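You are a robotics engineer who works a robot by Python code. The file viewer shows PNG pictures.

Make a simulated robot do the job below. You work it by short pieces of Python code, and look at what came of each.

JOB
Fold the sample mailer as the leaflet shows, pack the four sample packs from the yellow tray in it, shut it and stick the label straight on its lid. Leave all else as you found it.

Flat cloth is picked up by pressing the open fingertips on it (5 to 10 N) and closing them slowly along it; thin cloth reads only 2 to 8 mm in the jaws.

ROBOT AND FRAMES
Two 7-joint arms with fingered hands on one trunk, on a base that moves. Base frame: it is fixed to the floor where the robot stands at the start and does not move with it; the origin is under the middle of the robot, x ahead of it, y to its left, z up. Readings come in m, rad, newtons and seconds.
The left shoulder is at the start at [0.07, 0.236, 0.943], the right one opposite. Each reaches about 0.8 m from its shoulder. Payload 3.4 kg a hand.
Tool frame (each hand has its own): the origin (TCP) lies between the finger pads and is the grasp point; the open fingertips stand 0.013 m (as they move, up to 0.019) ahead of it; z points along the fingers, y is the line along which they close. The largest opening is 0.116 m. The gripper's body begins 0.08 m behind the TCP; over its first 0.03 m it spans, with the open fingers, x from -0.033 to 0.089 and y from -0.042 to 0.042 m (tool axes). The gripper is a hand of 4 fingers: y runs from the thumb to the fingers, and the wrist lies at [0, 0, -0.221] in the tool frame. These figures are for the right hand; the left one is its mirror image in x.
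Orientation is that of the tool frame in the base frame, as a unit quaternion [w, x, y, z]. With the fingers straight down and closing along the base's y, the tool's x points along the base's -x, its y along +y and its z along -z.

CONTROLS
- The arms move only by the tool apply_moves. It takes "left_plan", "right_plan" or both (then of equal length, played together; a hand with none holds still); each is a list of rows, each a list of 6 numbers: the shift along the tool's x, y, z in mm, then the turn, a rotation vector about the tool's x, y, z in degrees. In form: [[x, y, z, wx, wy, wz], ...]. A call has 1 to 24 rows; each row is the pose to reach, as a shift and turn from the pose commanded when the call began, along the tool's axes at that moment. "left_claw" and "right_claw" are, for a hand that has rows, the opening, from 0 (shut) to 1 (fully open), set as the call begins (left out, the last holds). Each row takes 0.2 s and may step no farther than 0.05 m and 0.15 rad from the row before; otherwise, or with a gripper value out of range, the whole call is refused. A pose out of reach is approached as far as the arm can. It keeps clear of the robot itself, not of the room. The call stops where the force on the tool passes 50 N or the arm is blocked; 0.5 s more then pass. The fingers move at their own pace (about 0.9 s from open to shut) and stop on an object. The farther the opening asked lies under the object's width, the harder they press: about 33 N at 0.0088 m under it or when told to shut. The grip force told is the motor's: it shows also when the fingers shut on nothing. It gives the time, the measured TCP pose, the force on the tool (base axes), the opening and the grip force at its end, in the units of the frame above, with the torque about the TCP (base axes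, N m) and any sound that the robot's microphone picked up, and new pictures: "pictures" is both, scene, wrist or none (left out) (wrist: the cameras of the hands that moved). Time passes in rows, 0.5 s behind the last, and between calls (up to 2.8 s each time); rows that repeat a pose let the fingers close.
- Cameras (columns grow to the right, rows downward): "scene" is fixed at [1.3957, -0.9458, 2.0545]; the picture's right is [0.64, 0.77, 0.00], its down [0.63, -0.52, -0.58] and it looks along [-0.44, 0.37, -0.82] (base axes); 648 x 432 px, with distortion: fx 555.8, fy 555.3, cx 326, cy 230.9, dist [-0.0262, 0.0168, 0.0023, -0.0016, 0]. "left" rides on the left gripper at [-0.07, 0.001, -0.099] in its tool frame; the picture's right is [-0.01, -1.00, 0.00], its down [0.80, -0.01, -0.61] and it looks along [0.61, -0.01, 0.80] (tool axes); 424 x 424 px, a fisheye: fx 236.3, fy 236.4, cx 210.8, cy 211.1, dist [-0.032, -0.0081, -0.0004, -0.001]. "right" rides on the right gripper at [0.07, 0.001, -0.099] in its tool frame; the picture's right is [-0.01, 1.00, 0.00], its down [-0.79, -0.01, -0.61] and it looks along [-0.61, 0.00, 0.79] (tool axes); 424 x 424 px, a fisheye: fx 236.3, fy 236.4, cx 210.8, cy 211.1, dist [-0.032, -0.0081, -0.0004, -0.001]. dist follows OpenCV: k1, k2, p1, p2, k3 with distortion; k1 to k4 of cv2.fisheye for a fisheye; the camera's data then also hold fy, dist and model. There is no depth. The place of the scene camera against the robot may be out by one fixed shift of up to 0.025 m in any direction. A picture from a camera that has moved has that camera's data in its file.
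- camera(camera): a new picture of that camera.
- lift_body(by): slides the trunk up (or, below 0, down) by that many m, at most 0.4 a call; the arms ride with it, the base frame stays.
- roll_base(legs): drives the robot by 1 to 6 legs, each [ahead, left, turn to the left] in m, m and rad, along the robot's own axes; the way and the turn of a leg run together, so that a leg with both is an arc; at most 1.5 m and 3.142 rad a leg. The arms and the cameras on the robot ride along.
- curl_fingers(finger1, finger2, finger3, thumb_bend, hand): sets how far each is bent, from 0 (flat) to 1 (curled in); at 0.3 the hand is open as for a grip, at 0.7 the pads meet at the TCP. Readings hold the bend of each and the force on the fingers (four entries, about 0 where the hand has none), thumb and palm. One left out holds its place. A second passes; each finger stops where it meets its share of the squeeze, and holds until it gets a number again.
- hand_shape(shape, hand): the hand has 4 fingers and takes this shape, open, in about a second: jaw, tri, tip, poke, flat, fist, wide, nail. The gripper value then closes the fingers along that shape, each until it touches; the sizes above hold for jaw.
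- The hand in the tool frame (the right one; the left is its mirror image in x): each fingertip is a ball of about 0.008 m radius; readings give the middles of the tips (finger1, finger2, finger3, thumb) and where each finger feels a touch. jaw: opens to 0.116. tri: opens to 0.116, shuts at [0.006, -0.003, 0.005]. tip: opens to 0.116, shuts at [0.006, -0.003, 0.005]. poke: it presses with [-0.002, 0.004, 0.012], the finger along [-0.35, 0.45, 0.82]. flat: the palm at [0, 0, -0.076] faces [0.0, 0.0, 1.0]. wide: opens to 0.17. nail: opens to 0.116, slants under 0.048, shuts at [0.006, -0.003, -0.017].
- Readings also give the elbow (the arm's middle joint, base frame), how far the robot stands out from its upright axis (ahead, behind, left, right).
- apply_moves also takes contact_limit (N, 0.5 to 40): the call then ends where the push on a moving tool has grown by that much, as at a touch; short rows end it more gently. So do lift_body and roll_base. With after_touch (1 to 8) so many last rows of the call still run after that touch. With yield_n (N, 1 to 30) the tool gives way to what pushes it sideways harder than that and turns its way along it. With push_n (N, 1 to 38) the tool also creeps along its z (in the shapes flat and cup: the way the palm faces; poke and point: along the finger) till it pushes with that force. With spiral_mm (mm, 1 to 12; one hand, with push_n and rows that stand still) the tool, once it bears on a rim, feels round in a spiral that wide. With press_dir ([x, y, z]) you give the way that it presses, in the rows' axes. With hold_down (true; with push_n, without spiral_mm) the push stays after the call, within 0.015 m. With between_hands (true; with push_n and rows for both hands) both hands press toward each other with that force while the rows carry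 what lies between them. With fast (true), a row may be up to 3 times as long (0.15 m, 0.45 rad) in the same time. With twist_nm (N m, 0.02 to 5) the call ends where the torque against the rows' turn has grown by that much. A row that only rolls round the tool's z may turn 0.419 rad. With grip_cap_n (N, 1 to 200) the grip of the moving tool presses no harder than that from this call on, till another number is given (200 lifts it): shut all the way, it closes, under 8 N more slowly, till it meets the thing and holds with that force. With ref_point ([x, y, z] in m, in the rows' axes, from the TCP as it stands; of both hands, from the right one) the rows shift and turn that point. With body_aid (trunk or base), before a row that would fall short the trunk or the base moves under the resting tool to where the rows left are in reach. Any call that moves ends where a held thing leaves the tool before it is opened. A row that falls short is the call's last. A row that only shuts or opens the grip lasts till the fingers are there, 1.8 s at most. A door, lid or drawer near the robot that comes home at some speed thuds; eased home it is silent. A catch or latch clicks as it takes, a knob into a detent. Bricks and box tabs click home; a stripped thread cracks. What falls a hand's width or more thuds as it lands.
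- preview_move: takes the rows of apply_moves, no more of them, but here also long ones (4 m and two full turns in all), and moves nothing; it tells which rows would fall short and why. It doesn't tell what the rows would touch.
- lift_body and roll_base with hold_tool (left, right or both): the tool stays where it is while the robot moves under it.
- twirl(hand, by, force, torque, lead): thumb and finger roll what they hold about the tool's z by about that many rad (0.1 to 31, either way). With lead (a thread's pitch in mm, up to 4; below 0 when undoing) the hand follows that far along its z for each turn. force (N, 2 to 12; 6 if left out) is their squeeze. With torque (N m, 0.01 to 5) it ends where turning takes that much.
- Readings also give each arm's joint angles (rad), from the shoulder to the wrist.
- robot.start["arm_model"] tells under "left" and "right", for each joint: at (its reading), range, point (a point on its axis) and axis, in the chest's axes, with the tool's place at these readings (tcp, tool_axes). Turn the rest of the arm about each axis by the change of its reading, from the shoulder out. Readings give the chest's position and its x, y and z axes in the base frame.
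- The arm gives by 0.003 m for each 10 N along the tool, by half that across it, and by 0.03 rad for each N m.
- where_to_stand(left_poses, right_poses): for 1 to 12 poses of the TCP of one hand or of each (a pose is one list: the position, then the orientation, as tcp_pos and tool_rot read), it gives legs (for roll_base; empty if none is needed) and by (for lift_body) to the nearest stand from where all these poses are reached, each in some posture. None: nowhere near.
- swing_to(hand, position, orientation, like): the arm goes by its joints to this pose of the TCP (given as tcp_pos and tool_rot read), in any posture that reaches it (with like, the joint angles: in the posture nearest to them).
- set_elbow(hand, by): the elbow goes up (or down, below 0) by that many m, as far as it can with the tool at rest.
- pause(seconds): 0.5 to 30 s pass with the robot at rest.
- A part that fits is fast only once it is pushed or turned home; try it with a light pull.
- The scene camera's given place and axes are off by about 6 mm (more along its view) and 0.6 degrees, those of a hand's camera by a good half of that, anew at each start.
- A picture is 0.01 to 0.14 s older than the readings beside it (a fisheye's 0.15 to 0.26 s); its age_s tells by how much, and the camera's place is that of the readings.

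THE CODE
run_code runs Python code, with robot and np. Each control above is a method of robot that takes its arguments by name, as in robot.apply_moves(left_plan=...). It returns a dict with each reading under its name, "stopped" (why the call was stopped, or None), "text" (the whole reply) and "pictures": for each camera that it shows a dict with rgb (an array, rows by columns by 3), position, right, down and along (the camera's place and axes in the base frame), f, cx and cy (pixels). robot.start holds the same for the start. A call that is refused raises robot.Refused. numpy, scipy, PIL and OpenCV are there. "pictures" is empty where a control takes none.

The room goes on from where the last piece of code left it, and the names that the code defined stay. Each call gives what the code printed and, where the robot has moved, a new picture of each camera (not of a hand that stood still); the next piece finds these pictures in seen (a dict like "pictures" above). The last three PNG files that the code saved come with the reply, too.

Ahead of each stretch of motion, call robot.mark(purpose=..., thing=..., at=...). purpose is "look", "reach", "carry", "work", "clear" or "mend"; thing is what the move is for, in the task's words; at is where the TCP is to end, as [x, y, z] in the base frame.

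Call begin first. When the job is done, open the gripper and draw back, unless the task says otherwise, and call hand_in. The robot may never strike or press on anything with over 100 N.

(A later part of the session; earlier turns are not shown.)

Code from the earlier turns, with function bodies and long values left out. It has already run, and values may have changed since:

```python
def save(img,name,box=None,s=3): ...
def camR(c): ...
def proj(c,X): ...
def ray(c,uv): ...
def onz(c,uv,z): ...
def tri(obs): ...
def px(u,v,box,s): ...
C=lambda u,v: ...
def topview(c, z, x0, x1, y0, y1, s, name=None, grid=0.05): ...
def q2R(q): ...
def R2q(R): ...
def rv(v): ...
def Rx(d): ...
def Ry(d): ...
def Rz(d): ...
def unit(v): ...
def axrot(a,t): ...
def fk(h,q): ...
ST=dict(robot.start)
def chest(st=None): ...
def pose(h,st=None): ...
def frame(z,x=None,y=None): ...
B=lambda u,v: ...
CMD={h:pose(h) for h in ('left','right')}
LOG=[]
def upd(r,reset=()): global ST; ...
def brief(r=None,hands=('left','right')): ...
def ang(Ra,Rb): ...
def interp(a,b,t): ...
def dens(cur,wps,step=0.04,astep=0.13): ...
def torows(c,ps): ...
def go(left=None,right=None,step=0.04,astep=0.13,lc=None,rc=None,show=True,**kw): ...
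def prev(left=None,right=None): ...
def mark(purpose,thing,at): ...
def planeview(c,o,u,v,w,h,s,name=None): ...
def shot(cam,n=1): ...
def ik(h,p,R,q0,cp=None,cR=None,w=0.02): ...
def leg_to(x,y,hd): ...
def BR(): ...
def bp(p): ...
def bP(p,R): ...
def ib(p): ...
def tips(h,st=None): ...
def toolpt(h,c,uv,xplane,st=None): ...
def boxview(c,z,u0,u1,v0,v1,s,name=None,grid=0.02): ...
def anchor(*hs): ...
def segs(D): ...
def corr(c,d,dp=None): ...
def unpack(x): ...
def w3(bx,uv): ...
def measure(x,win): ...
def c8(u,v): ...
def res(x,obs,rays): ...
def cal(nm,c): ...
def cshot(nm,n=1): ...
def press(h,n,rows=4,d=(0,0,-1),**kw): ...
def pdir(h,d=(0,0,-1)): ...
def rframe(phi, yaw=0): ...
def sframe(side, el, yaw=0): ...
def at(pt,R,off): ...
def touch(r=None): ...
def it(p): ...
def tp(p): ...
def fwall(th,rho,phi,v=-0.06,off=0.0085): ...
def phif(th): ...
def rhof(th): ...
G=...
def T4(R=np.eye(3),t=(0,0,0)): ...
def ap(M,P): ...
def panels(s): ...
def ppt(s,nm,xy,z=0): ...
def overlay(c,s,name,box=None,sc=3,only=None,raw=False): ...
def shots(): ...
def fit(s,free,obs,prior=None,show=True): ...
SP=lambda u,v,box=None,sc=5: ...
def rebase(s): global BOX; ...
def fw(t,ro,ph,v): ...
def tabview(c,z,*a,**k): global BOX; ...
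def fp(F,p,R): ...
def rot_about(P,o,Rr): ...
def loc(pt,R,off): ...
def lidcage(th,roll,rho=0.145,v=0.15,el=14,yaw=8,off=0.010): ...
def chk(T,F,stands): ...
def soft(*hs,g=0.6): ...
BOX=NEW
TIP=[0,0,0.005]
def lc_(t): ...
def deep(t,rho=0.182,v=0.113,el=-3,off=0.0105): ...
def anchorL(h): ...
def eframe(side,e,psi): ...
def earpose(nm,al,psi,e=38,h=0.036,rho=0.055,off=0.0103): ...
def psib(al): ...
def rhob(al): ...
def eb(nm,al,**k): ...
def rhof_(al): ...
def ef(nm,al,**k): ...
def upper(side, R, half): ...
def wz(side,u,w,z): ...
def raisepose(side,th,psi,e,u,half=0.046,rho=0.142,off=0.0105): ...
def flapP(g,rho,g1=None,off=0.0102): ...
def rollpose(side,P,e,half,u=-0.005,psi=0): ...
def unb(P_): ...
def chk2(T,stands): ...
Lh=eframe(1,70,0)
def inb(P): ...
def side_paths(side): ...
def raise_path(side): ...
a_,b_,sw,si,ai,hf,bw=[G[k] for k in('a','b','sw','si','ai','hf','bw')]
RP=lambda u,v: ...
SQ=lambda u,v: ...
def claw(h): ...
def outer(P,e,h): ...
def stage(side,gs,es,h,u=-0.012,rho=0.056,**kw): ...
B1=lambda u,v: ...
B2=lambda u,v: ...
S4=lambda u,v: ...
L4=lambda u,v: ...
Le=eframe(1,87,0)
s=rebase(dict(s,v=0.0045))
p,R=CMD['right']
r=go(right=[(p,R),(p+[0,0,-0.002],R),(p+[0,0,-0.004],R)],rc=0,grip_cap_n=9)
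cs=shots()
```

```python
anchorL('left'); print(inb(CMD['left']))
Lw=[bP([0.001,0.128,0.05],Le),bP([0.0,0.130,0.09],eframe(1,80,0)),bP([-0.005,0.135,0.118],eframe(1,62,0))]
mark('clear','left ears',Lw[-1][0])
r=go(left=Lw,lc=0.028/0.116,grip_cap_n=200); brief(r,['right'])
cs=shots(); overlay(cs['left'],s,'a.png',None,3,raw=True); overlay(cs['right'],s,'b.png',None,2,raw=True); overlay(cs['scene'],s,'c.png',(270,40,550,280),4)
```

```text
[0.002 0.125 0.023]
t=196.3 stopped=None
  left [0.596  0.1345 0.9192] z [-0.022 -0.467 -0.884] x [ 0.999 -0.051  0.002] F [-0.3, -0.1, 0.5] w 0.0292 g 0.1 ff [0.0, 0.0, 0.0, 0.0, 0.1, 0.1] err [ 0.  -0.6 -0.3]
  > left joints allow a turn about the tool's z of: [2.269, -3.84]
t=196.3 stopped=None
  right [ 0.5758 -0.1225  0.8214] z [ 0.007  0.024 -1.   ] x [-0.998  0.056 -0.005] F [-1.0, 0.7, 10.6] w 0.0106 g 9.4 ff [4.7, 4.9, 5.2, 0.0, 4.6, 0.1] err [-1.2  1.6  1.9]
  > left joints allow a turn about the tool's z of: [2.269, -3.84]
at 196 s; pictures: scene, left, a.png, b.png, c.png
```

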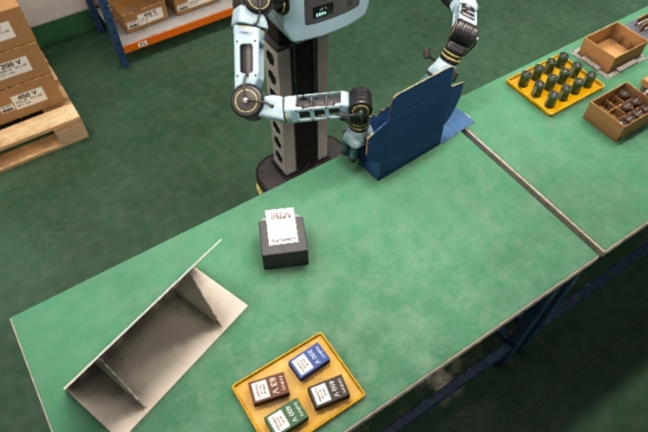

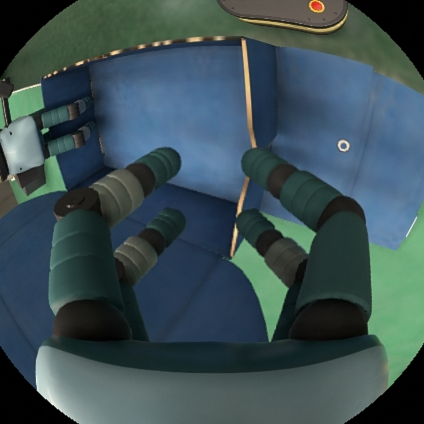

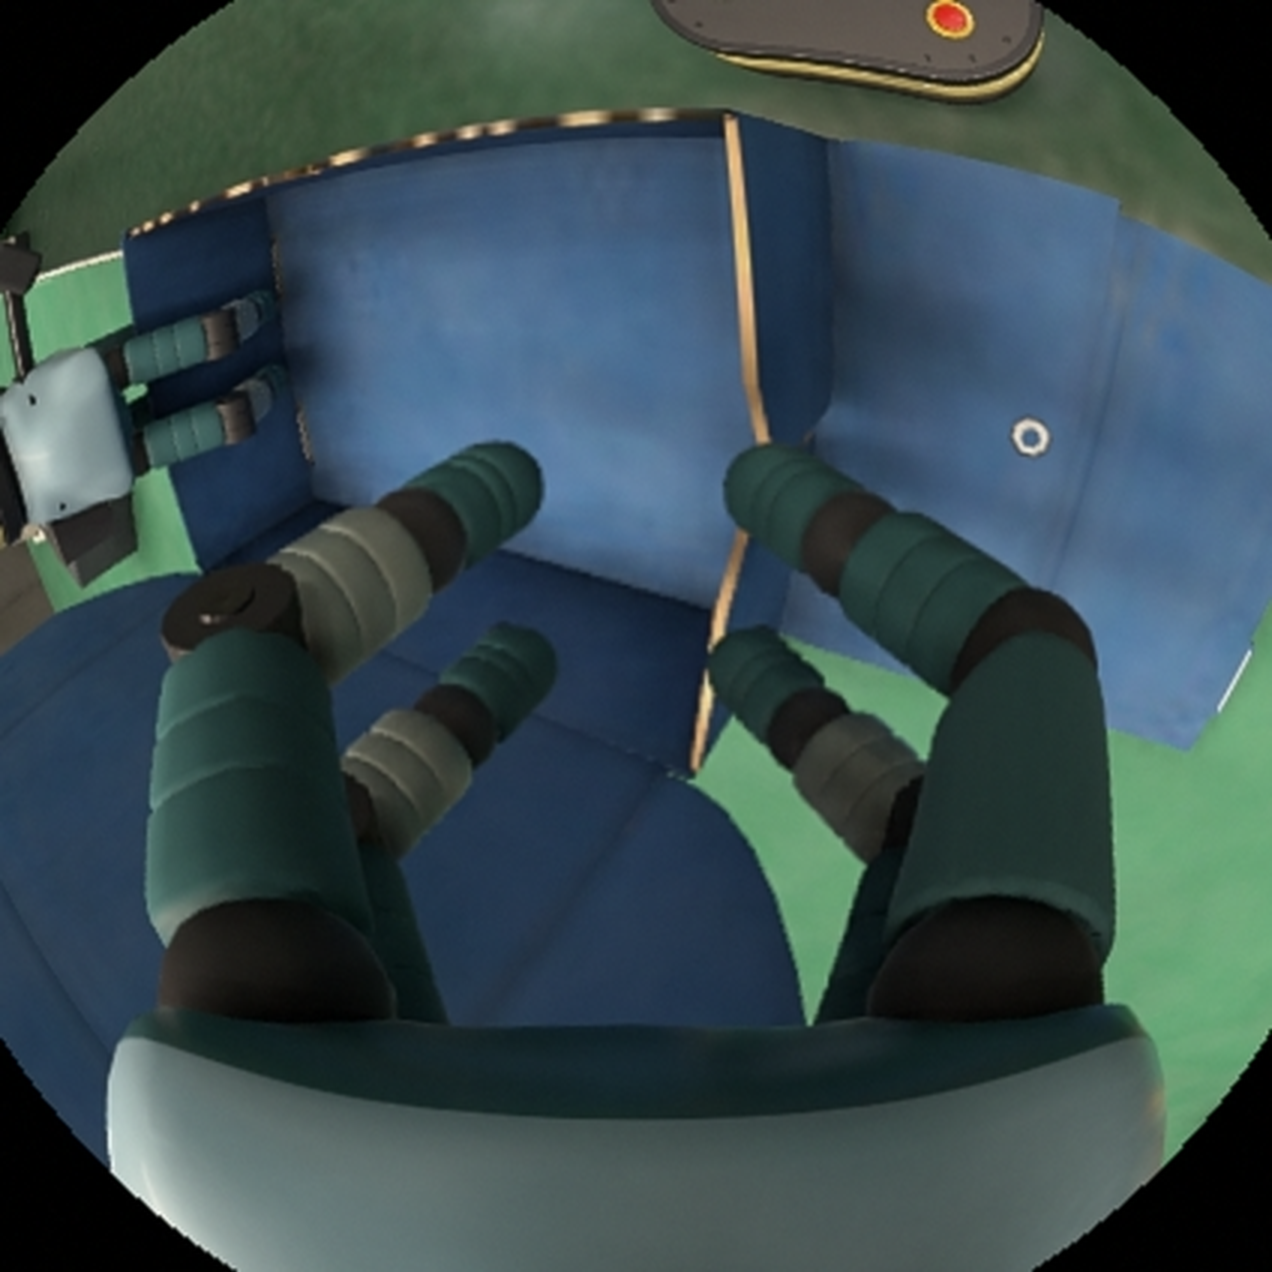

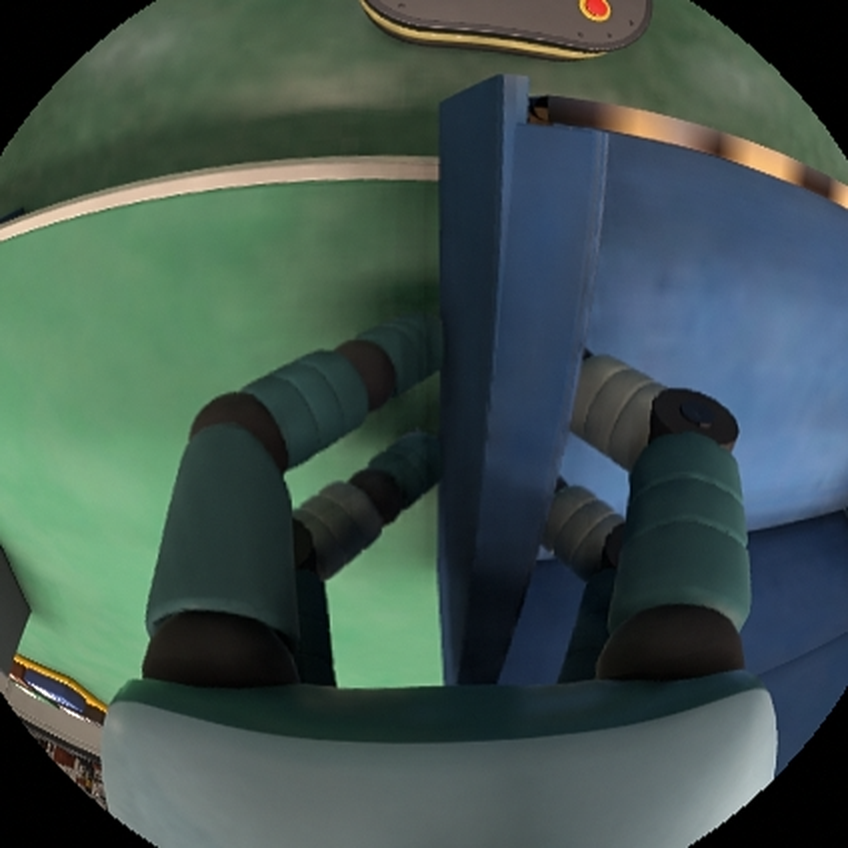

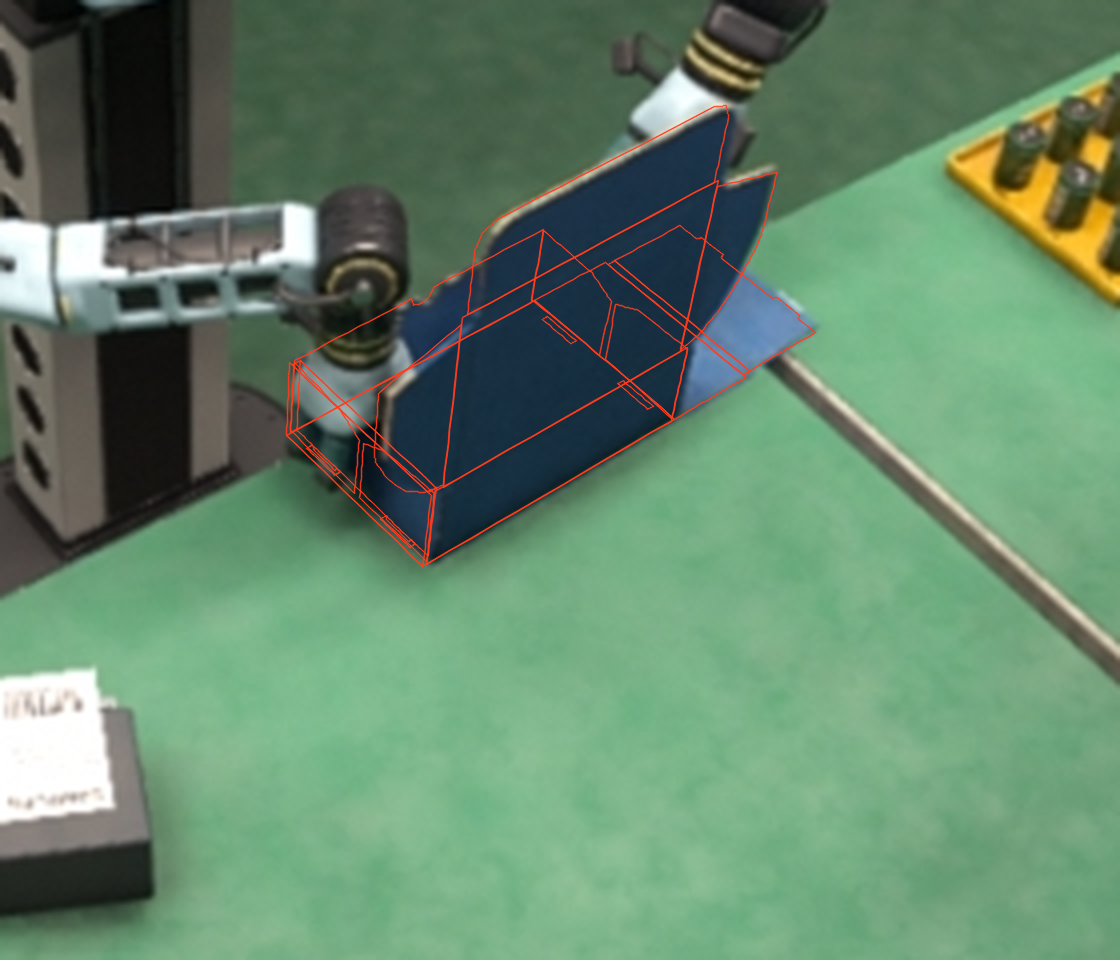

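```python
c4=cshot('left',4)
im=c4['rgb'].astype(float)
c5=dict(c4); c5['rgb']=np.clip(255*(im/255)**0.6,0,255).astype(np.uint8)
overlay(c5,s,'a.png',(70,55,130,180),10,raw=True)
overlay(c5,s,'b.png',(20,40,160,200),7)
```

```text
at 196 s; pictures: a.png, b.png
```

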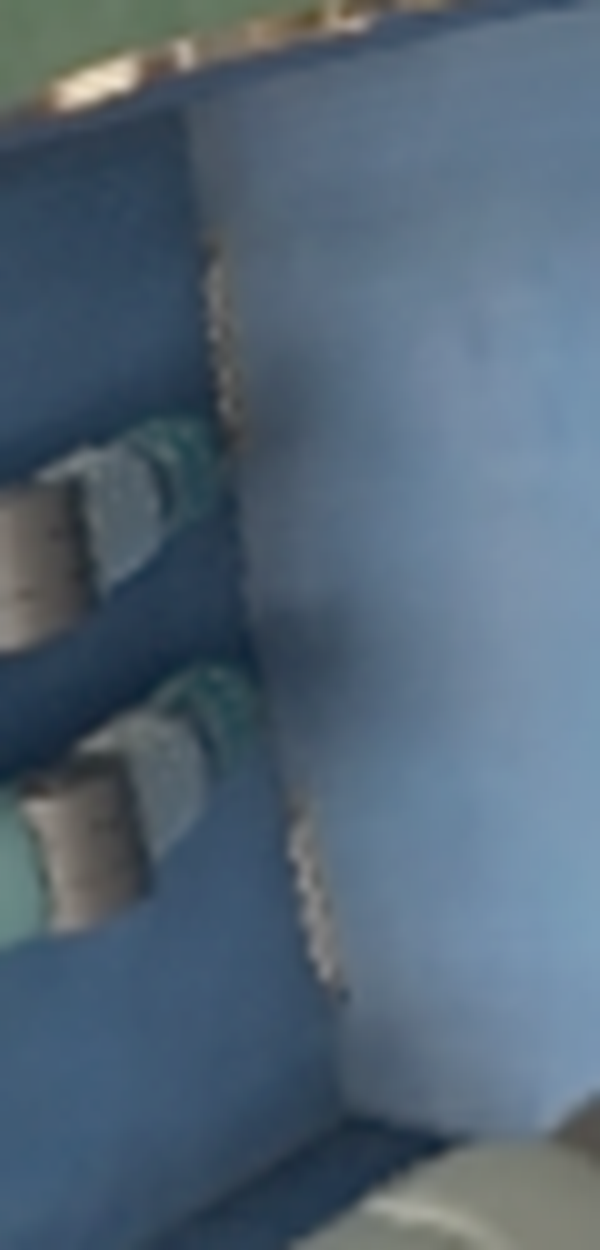

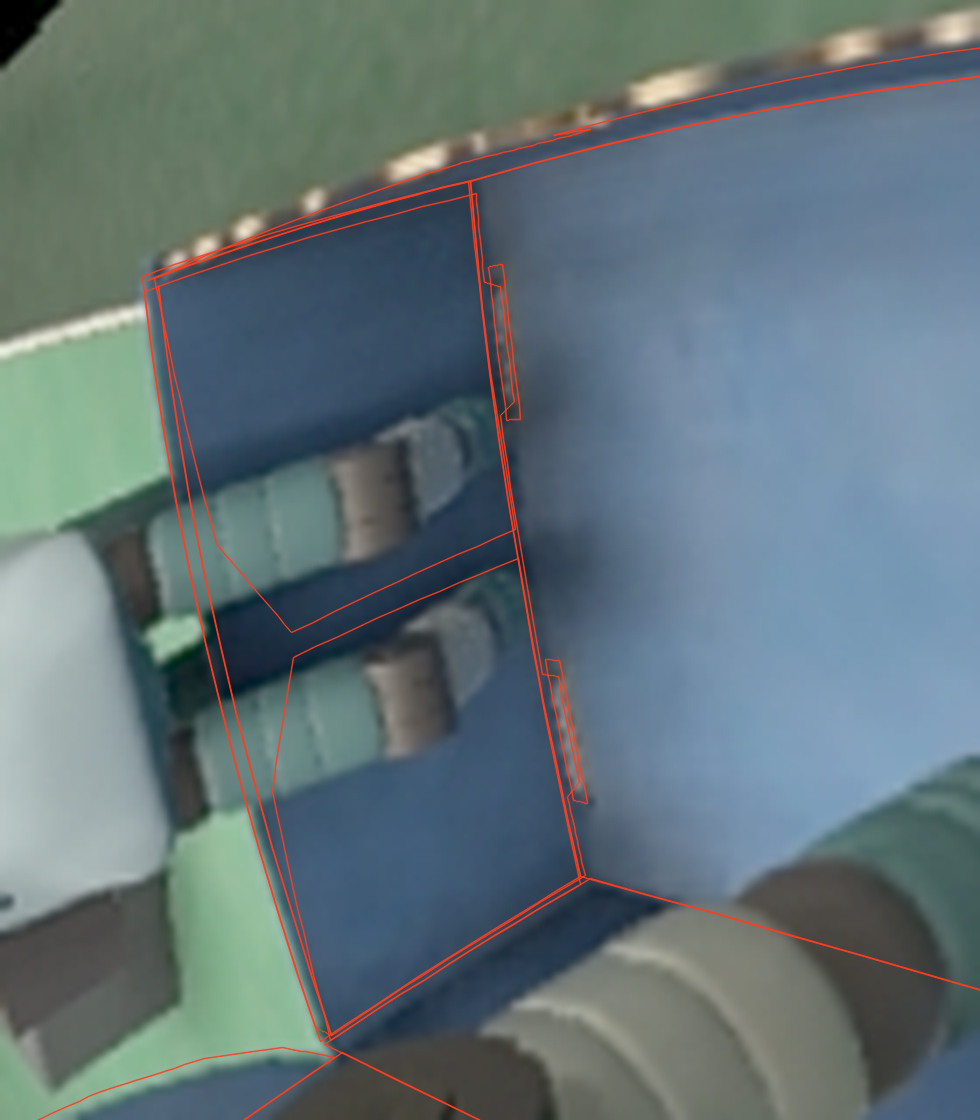

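```python
p,R=pose('right'); pb=ib(p); print(pb)
mark('clear','right inner flap',p+[0,0,0.004])
r=go(right=[(p+BR()@[0,0.004,0.003],R)],rc=0.026/0.116); touch(r); print(ST['right_fingertips'])
c4=cshot('left',4); im=c4['rgb'].astype(float); c5=dict(c4); c5['rgb']=np.clip(255*(im/255)**0.6,0,255).astype(np.uint8)
overlay(c5,s,'a.png',(70,55,130,180),10,raw=True)
cs=shots(); overlay(cs['right'],s,'b.png',None,3,raw=True)
```

```text
[-0.0113 -0.1234  0.0199]
t=197.9 stopped=None
  right [ 0.5746 -0.1196  0.8228] z [ 0.003  0.02  -1.   ] x [-0.998  0.056 -0.001] F [-0.3, 0.9, -0.3] w 0.031 g 0.0 ff [0.8, 0.0, 0.0, 0.0, 0.5, 0.1] err [-1.4 -1.1 -1.6]
  > right joints allow a turn about the tool's z of: [4.189, -2.443]
['right_touch: [[0.0177, 0.0199, 0.0065], -, -, [0.0177, -0.0141, 0.0051]]']
[[0.0185, 0.0273, 0.005], [-0.0189, 0.0297, 0.0057], [-0.0189, -0.0218, 0.0052], [0.0183, -0.0204, 0.0049]]
at 198 s; pictures: scene, right, a.png, b.png
```

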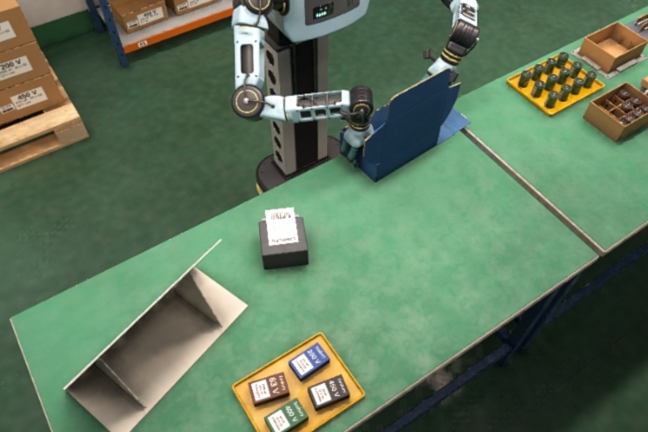

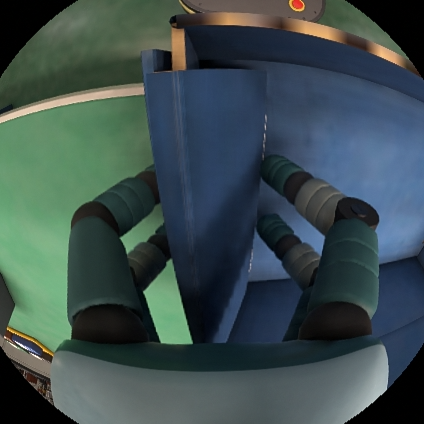

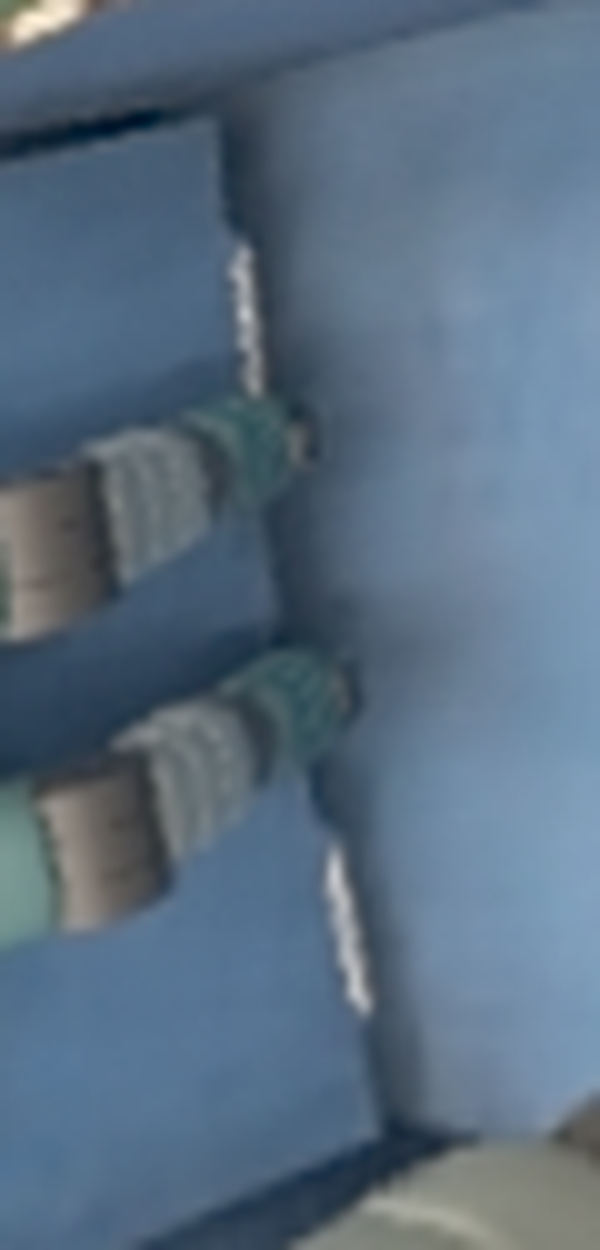

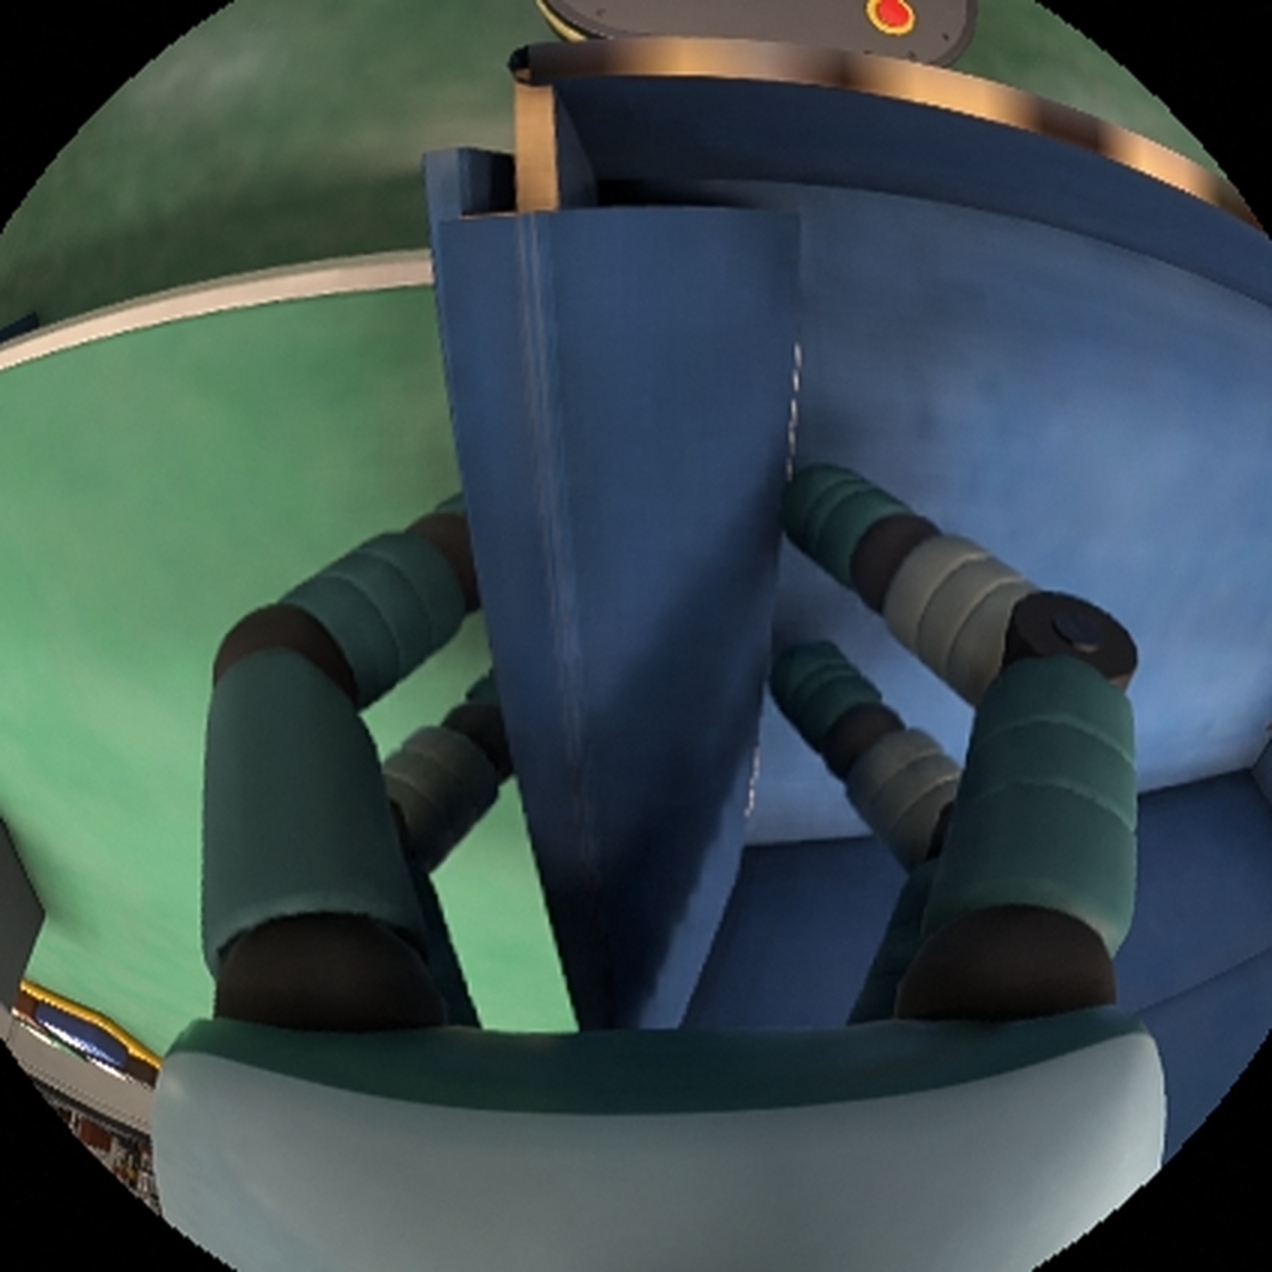

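```python
seenk=set()
for r_ in LOG:
    for h in('left','right'):
        if r_.get(h+'_shape') in('nail','tip','tri','fist','poke','flat'):
            key=(h,r_[h+'_shape'],round(r_[h+'_gripper_width'],2))
            if key not in seenk:
                seenk.add(key); print(r_['time'],key,r_[h+'_fingertips'],r_[h+'_bend'],r_[h+'_finger forces'])
print([k for k in robot.start.keys()])
cl=cs['left']; overlay(cl,s,'a.png',None,3); overlay(cs['right'],s,'b.png',None,2); overlay(cs['scene'],s,'c.png',(270,40,550,280),4)
```

```text
18.7 ('right', 'nail', 0.03) [[0.0189, 0.0216, -0.0177], [-0.0193, 0.0224, -0.0177], [-0.0187, -0.0217, -0.0174], [0.0186, -0.0228, -0.0174]] [0.64, 0.64, 0.64, 0.48] [0.0, 0.0, 0.1, 0.0, 0.0, 0.0]
21.7 ('left', 'fist', 0.0) [[-0.0191, -0.0268, -0.0151], [0.0195, -0.0047, -0.005], [0.0195, -0.0106, 0.0032], [-0.0193, -0.0343, 0.0129]] [0.9, 0.78, 0.69, 0.31] [0.0, 0.0, 0.0, 0.1, 0.0, 0.1]
26.5 ('left', 'flat', 0.0) [[-0.0192, 0.0337, 0.0147], [0.0192, 0.0103, 0.0133], [0.0192, -0.01, 0.0126], [-0.0186, 0.0205, 0.0015]] [0.5, 0.65, 0.65, 0.0] [0.1, 0.0, 0.0, 0.0, 0.0, 0.0]
54.1 ('right', 'nail', 0.12) [[0.0193, 0.0659, 0.0042], [-0.0194, 0.0657, 0.0043], [-0.0194, -0.0663, 0.0056], [0.0186, -0.0657, 0.0048]] [0.3, 0.3, 0.3, 0.29] [0.0, 0.0, 0.0, 0.0, 0.0, 0.0]
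71.4 ('right', 'nail', 0.02) [[0.0191, 0.0142, -0.0191], [-0.0188, 0.0144, -0.0185], [-0.019, -0.0222, -0.0178], [0.0195, -0.0206, -0.0164]] [0.72, 0.72, 0.66, 0.48] [0.0, 0.0, 1.6, 0.0, 3.8, 0.1]
86.5 ('right', 'nail', 0.0) [[0.0194, 0.0065, -0.0193], [-0.0185, 0.0079, -0.0191], [-0.0189, -0.007, -0.0181], [0.019, -0.008, -0.0193]] [0.76, 0.76, 0.76, 0.52] [10.1, 10.6, 11.1, 0.0, 9.4, 0.0]
['stopped', 'text', 'time', 'left_tcp_pos', 'left_tool_rot', 'left_contact_force', 'left_torque', 'left_gripper_width', 'left_grasp_force', 'left_shape', 'left_bend', 'left_finger forces', 'left_fingertips', 'left_joint angles', 'left_elbow', 'right_tcp_pos', 'right_tool_rot', 'right_contact_force', 'right_torque', 'right_gripper_width', 'right_grasp_force', 'right_shape', 'right_bend', 'right_finger forces', 'right_fingertips', 'right_joint angles', 'right_elbow', 'trunk travel left (down, up)', 'robot x, y, heading', 'stands out', 'chest position', 'chest axes', 'pictures', 'arm_model']
at 198 s; pictures: a.png, b.png, c.png
```

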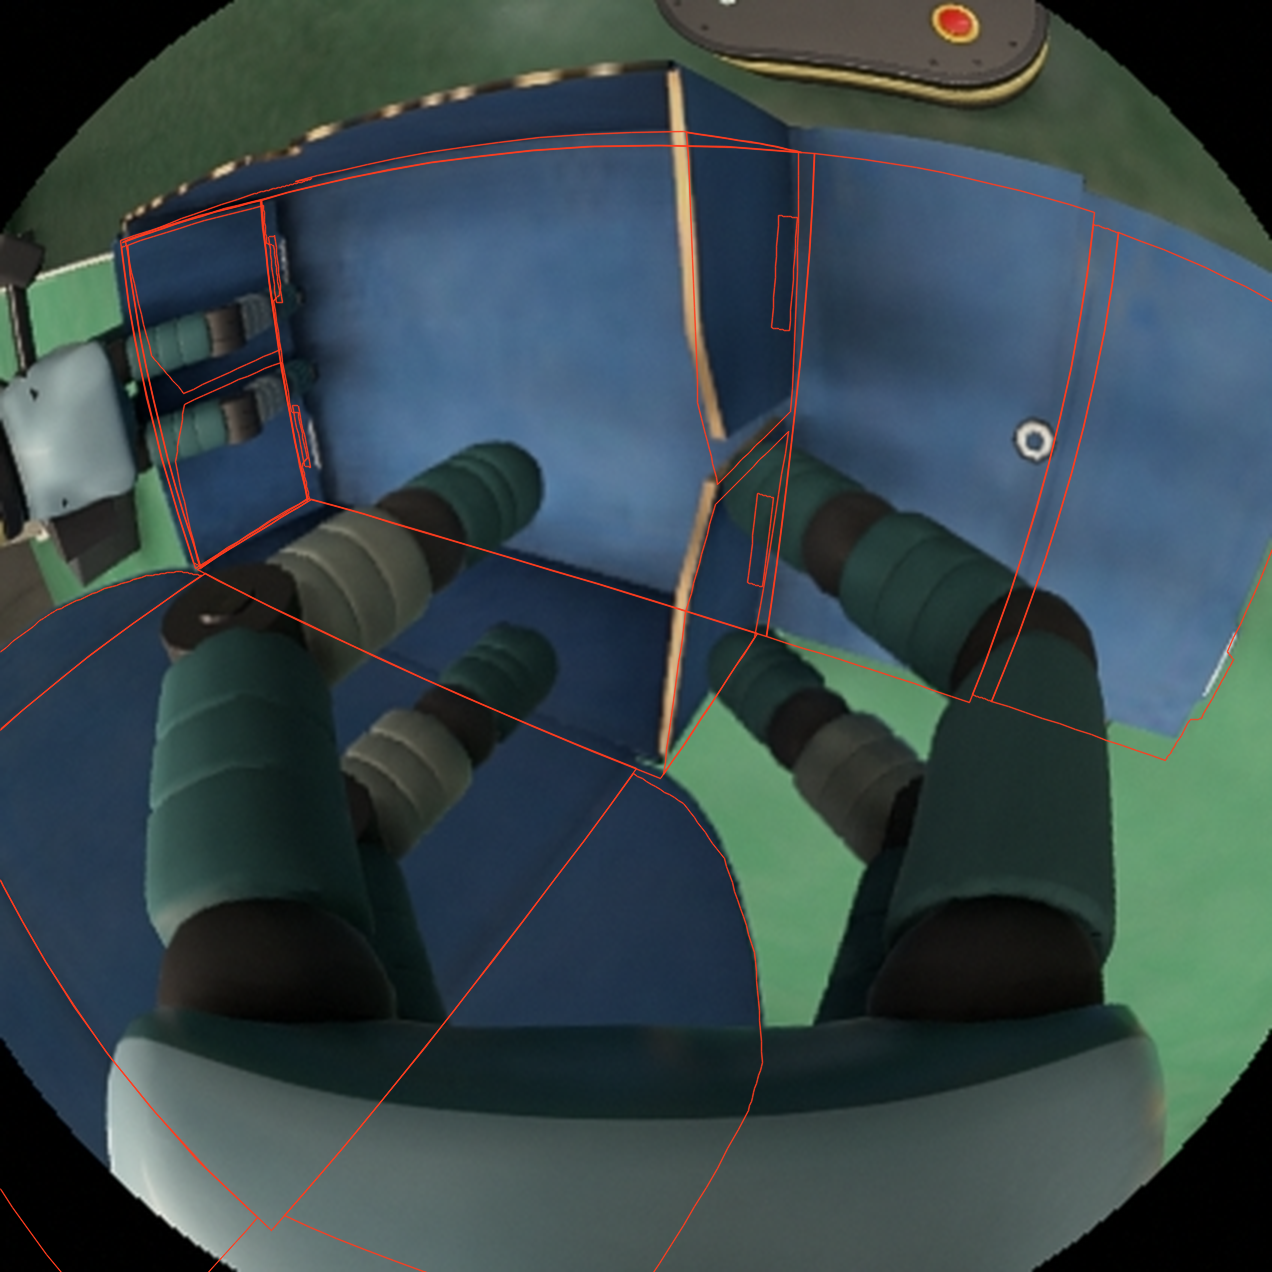

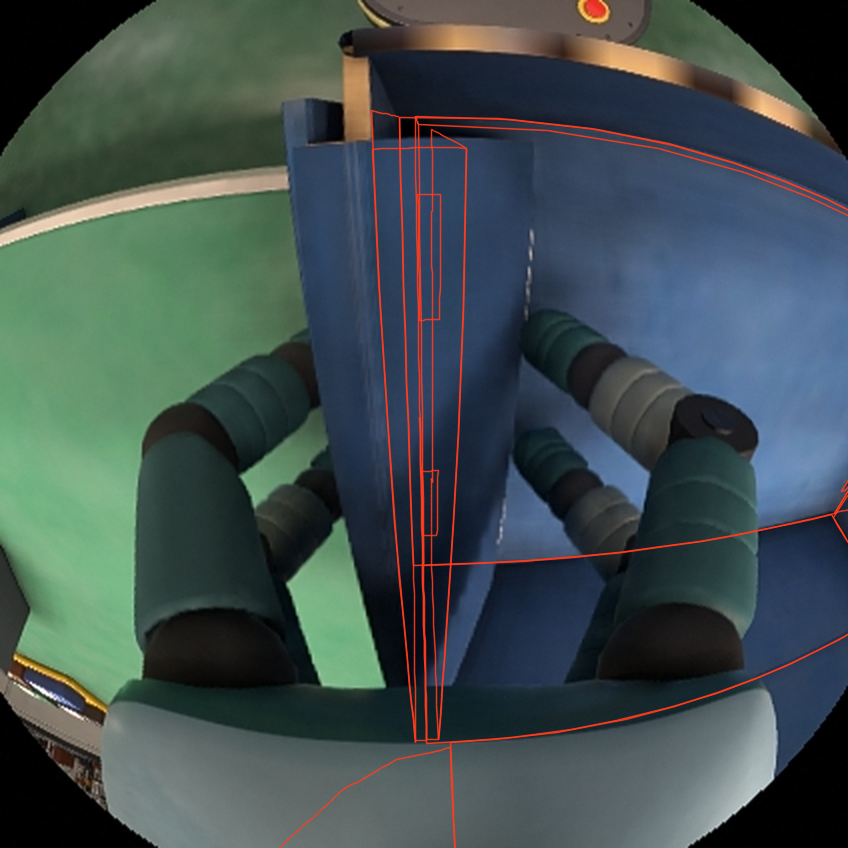

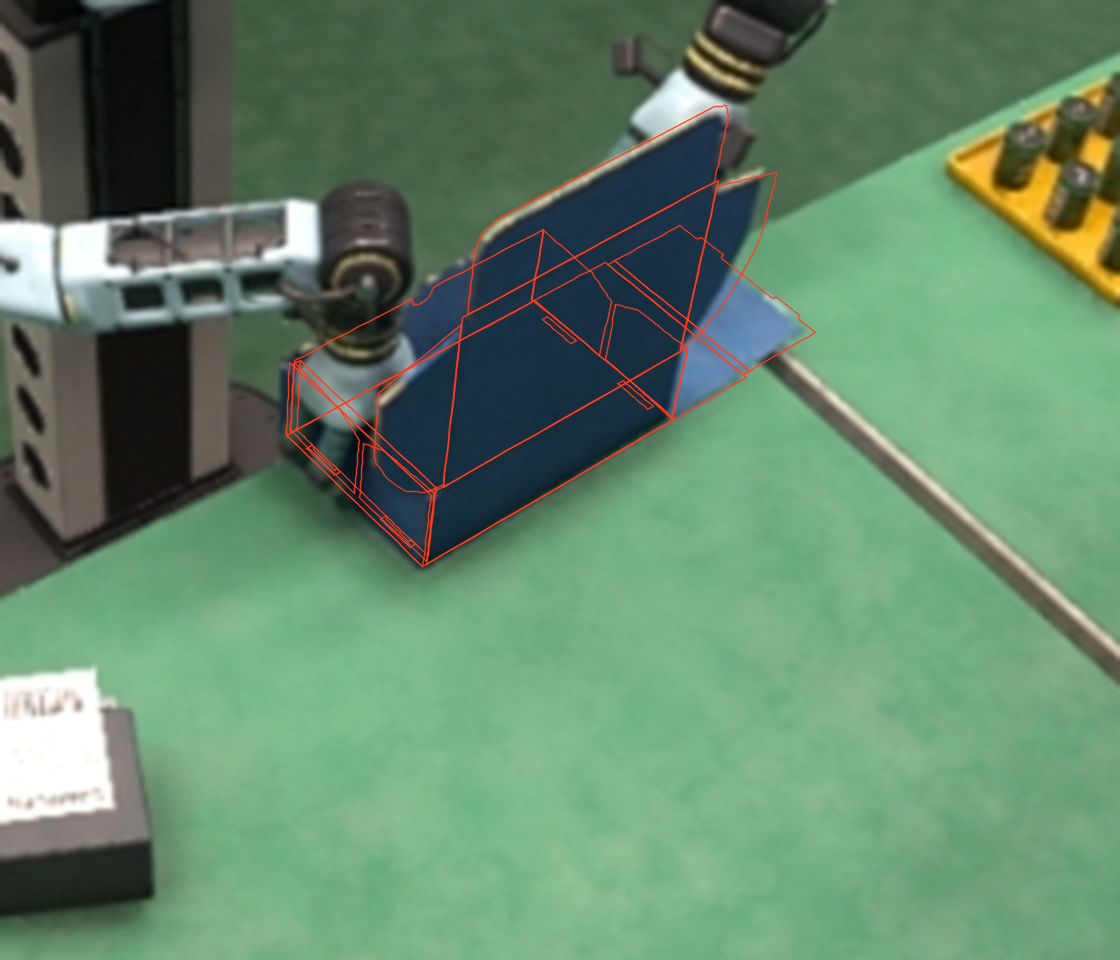

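```python
cr,cl,cc=cs['right'],cs['left'],cs['scene']; C2=lambda u,v:px(u,v,(0,0),2)
obs=[(cl,'f',(hf,-bw),C(672,66)),(cl,'base',(-a_,b_),C(805,128)),(cl,'sL',(sw,a_),C(1083,176)),(cl,'iL',(si,-ai),C(1178,737)),(cl,'base',(a_,b_),C(772,626)),(cl,'b',(G['hb'],bw),C(662,765)),(cl,'fL',(0.08,0.062),C(720,438)),(cl,'bL',(0.08,-0.062),C(712,482)),
(cr,'f',(hf,bw),C2(347,42)),(cr,'sR',(sw,-a_),C2(295,100)),(cr,'pR',(0,-ai),C2(297,146)),(cr,'pR',(G['st'],-ai),C2(355,143)),(cr,'iR',(si,-ai),C2(530,142)),(cr,'iR',(si,ai),C2(492,570)),(cl,'iR',(si+.004,-0.058),C(283,240)),(cl,'iR',(si+.004,0.058),C(319,468)),(cr,'base',(-a_,-0.121),C2(395,122))]
t=fit(s,['u','v','yaw','f','b','sR','pR','iR','fL','bL'],obs)
overlay(cl,t,'a.png',None,3); overlay(cr,t,'b.png',None,3)
```

```text
{'u': -0.0041, 'v': -0.0031, 'yaw': 1.4716, 'f': 86.06, 'b': 89.44, 'sR': 89.2342, 'pR': 46.8635, 'iR': 111.3707, 'fL': 83.8063, 'bL': 86.1931}
res [-5.1 -0.4 -2.8 -0.1 -1.5 -0.4 -0.3 -0.3 -2.  -2.4 -1.4 -0.6 -0.1  1.1 -0.1  0.2  0.8 -0.  -0.3  4.5  0.3  0.2  0.2 -0.6 -0.3 -7.3  0.5  7.  -1.   0.7 -0.
  0.6  7.  -4.8]
at 198 s; pictures: a.png, b.png
```

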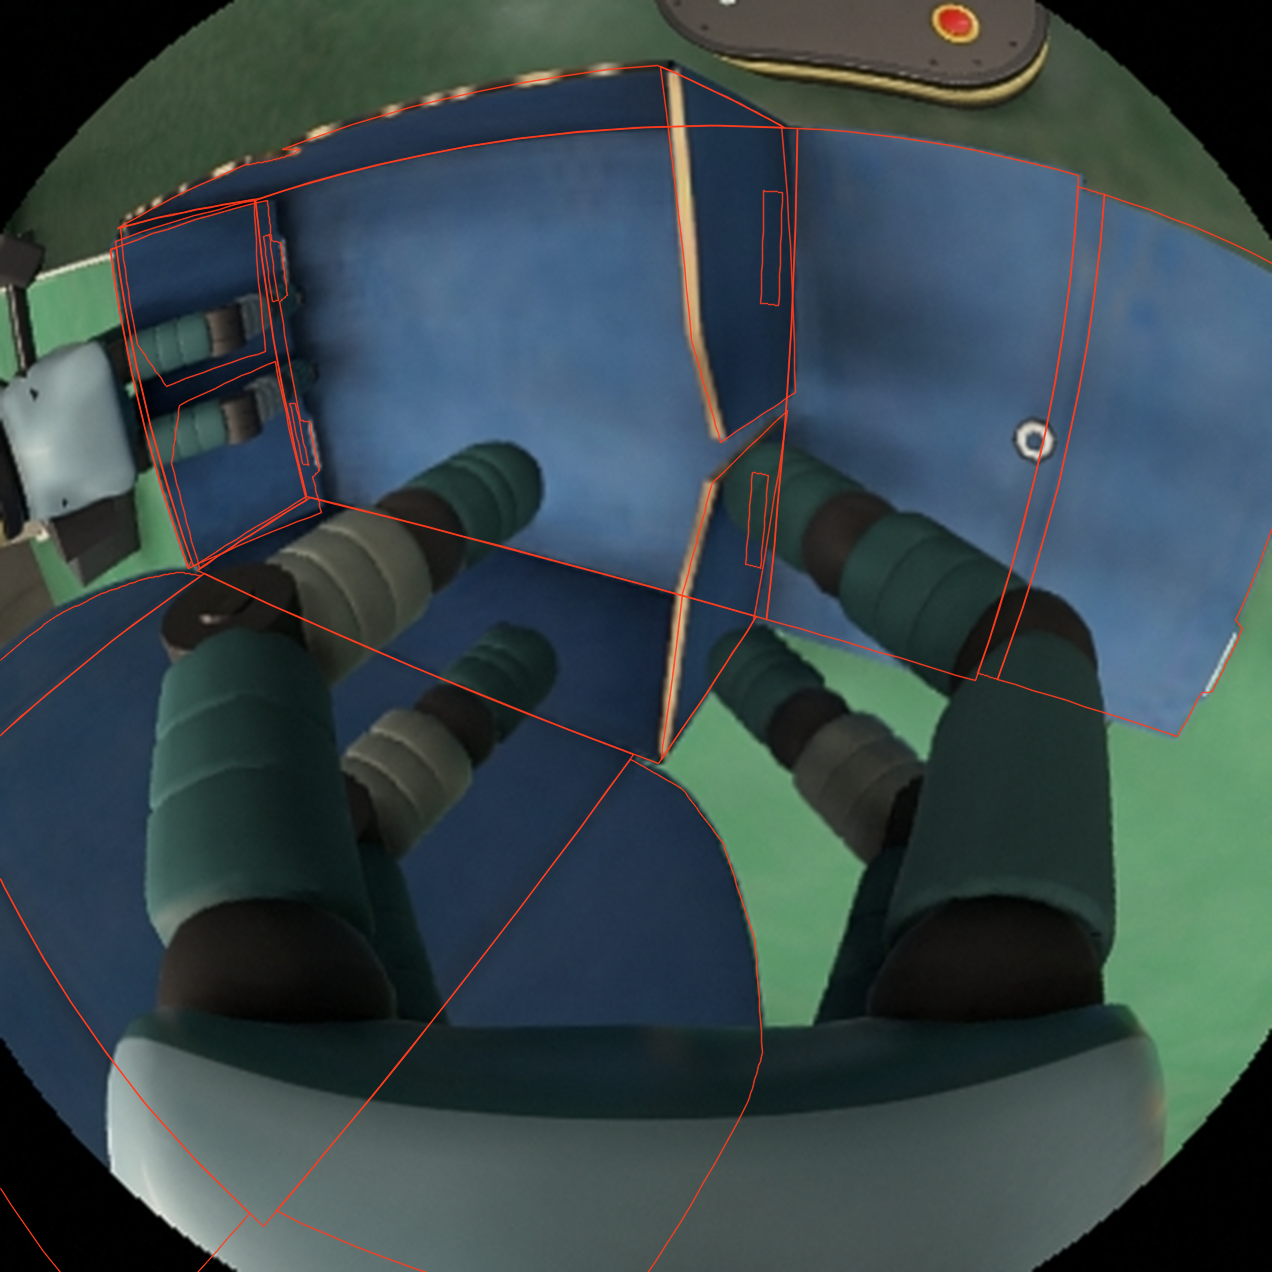

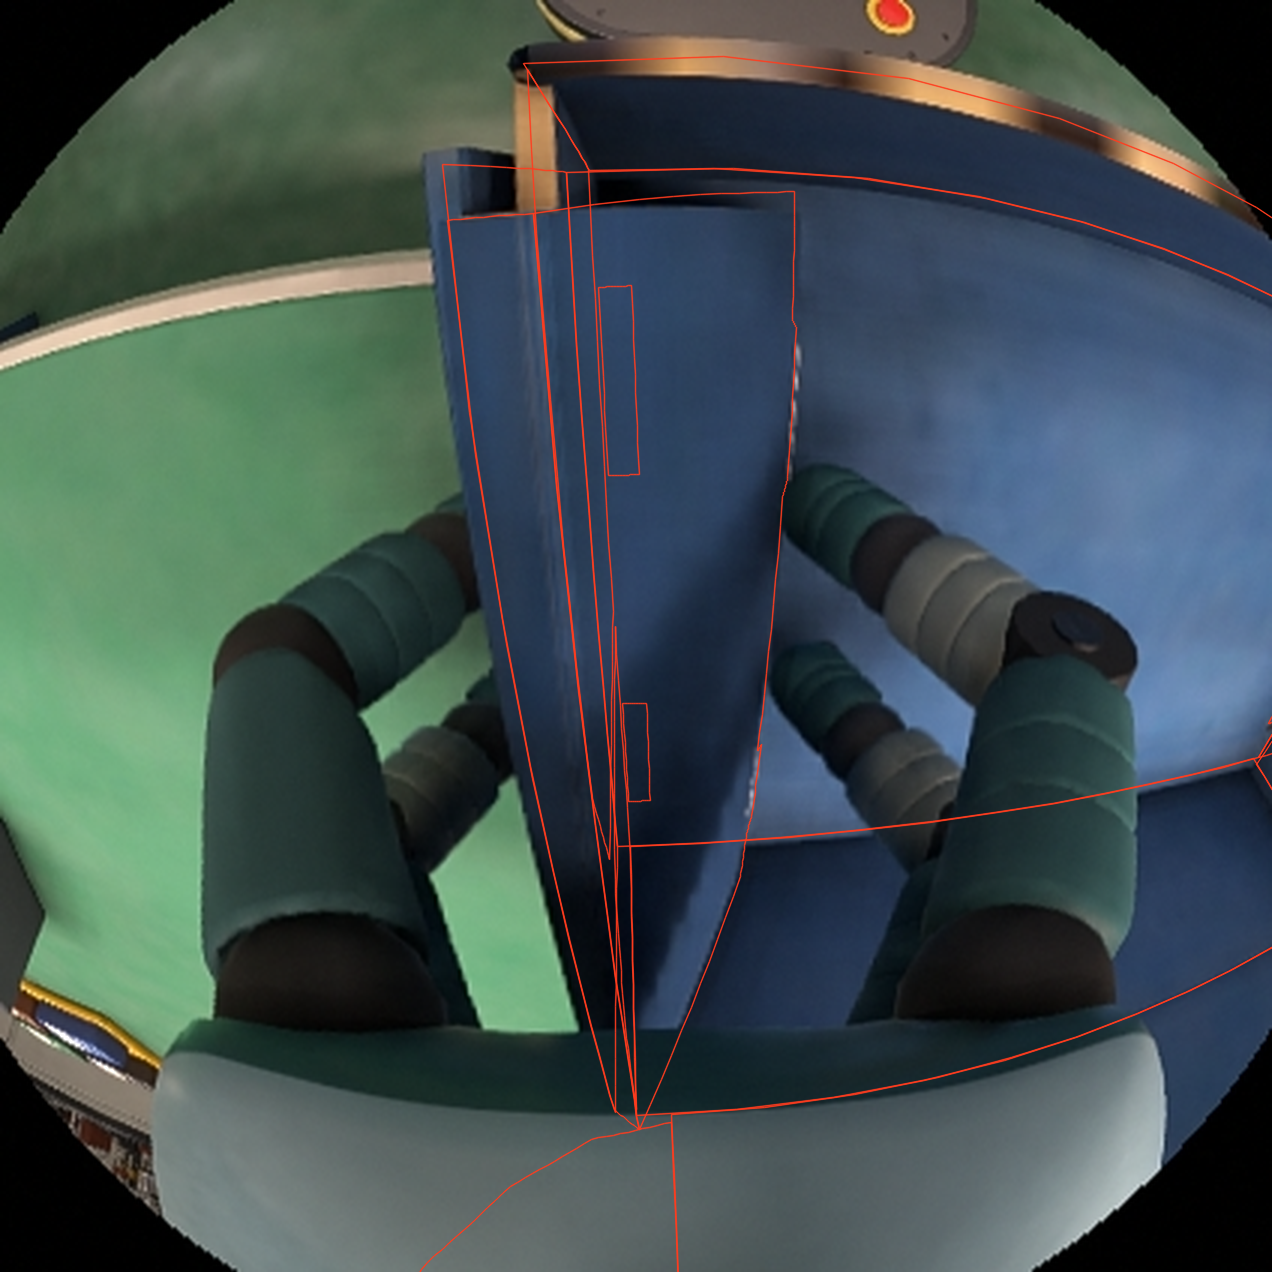

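```python
s=rebase(t); print(BOX,inb(pose('right')),inb(pose('left')))
soft('right')
Lw=[bP(*loc([0.0,0.085,0.115],eframe(1,66,0),TIP)),bP(*loc([0.008,0.045,0.08],Lh,TIP)),bP(*loc([0.012,0.04,0.04],Lh,TIP)),bP(*loc([0.012,0.04,0.015],Lh,TIP))]
mark('mend','mailer (hold the base; right flap not latched)',Lw[-1][0])
r=go(left=Lw,lc=0.02,step=[0.04,0.035,0.03,0.02])
if not r['stopped']:
    r=go(left=[bP(*loc([0.012,0.04,0.004],Lh,TIP))],step=0.004,contact_limit=15)
    r=press('left',25,hold_down=True)
Re=eframe(-1,89.9,0)
P=bP([-0.004,-(b_-0.0037),0.030],Re)
mark('mend','right inner flap (press the tabs home)',P[0])
r=go(right=[P],step=0.01); touch(r)
r=upd(robot.hand_shape(shape='nail',hand='right')); LOG.append(r); brief(r,['right','left'])
cs=shots(); overlay(cs['right'],s,'b.png',None,3); overlay(cs['left'],s,'a.png',None,2)
```

```text
{'c': array([ 0.5894, -0.0028,  0.8015]), 'yaw': -1.6102101248649385} [-0.012 -0.117  0.021] [0.003 0.137 0.117]
t=200.2 stopped=None
  left [0.6019 0.0378 0.821 ] z [-0.013 -0.345 -0.939] x [ 0.999 -0.033 -0.002] F [0.1, -0.3, 0.0] w 0.0024 g 0.1 ff [0.1, 0.1, 0.0, 0.0, 0.0, 0.1] err [-0.7 -0.8 -0.2]
  > left joints allow a turn about the tool's z of: [2.618, -4.014]
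t=201.6 stopped=stopped in row 3 (left hand): the force on the tool changed by as much as was asked; the commanded pose now lies on the row's line, as far along as the tool got
  left [0.6037 0.0378 0.8188] z [-0.013 -0.345 -0.939] x [ 0.999 -0.033 -0.002] F [-0.6, -0.7, 6.1] w 0.0024 g 0.1 ff [0.0, 0.0, 3.0, 0.1, 3.5, 0.0] err [0. 0. 0.]
  > left joints allow a turn about the tool's z of: [2.443, -4.014]
  > stopped in row 3 (left hand): the force on the tool changed by as much as was asked; the commanded pose now lies on the row's line, as far along as the tool got
t=203.0 stopped=None
  left [0.6036 0.0383 0.8173] z [-0.01  -0.346 -0.938] x [ 0.999 -0.032  0.002] F [-2.9, 5.7, 25.5] w 0.0035 g 0.1 ff [0.0, 0.0, 10.9, 0.0, 13.2, 0.0] err [0. 0. 0.]
  > left joints allow a turn about the tool's z of: [2.443, -4.189]
t=204.0 stopped=None
  right [ 0.58   -0.1284  0.8316] z [ 0.008  0.008 -1.   ] x [-1.     0.026 -0.008] F [-0.8, 1.7, -0.3] w 0.0272 g 0.1 ff [0.8, 0.9, 0.0, 0.1, 0.0, 0.0] err [-1.9 -0.9  0.1]
  > right joints allow a turn about the tool's z of: [4.014, -2.443]
['left_touch: [-, -, [0.0189, -0.0074, 0.0126], [-0.0182, -0.0084, 0.0143]]', 'right_touch: [[0.0191, 0.0151, 0.0055], [-0.0194, 0.0149, 0.006], -, -]']
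t=204.9 stopped=None
  right [ 0.5781 -0.129   0.8314] z [ 0.008  0.008 -1.   ] x [-1.     0.03  -0.008] F [0.6, 0.1, 0.4] w 0.1148 g 0.0 ff [0.1, 0.1, 0.0, 0.0, 0.1, 0.1] err [-3.8 -1.5 -0.1]
  left [0.6032 0.0377 0.8196] z [-0.011 -0.346 -0.938] x [ 1.    -0.031 -0.001] F [-1.6, -0.5, 28.1] w 0.0027 g 0.1 ff [0.1, 0.0, 10.2, 0.0, 17.4, 0.0] err [-0.4 -0.6  2.3]
at 205 s; pictures: scene, right, left, b.png, a.png
```

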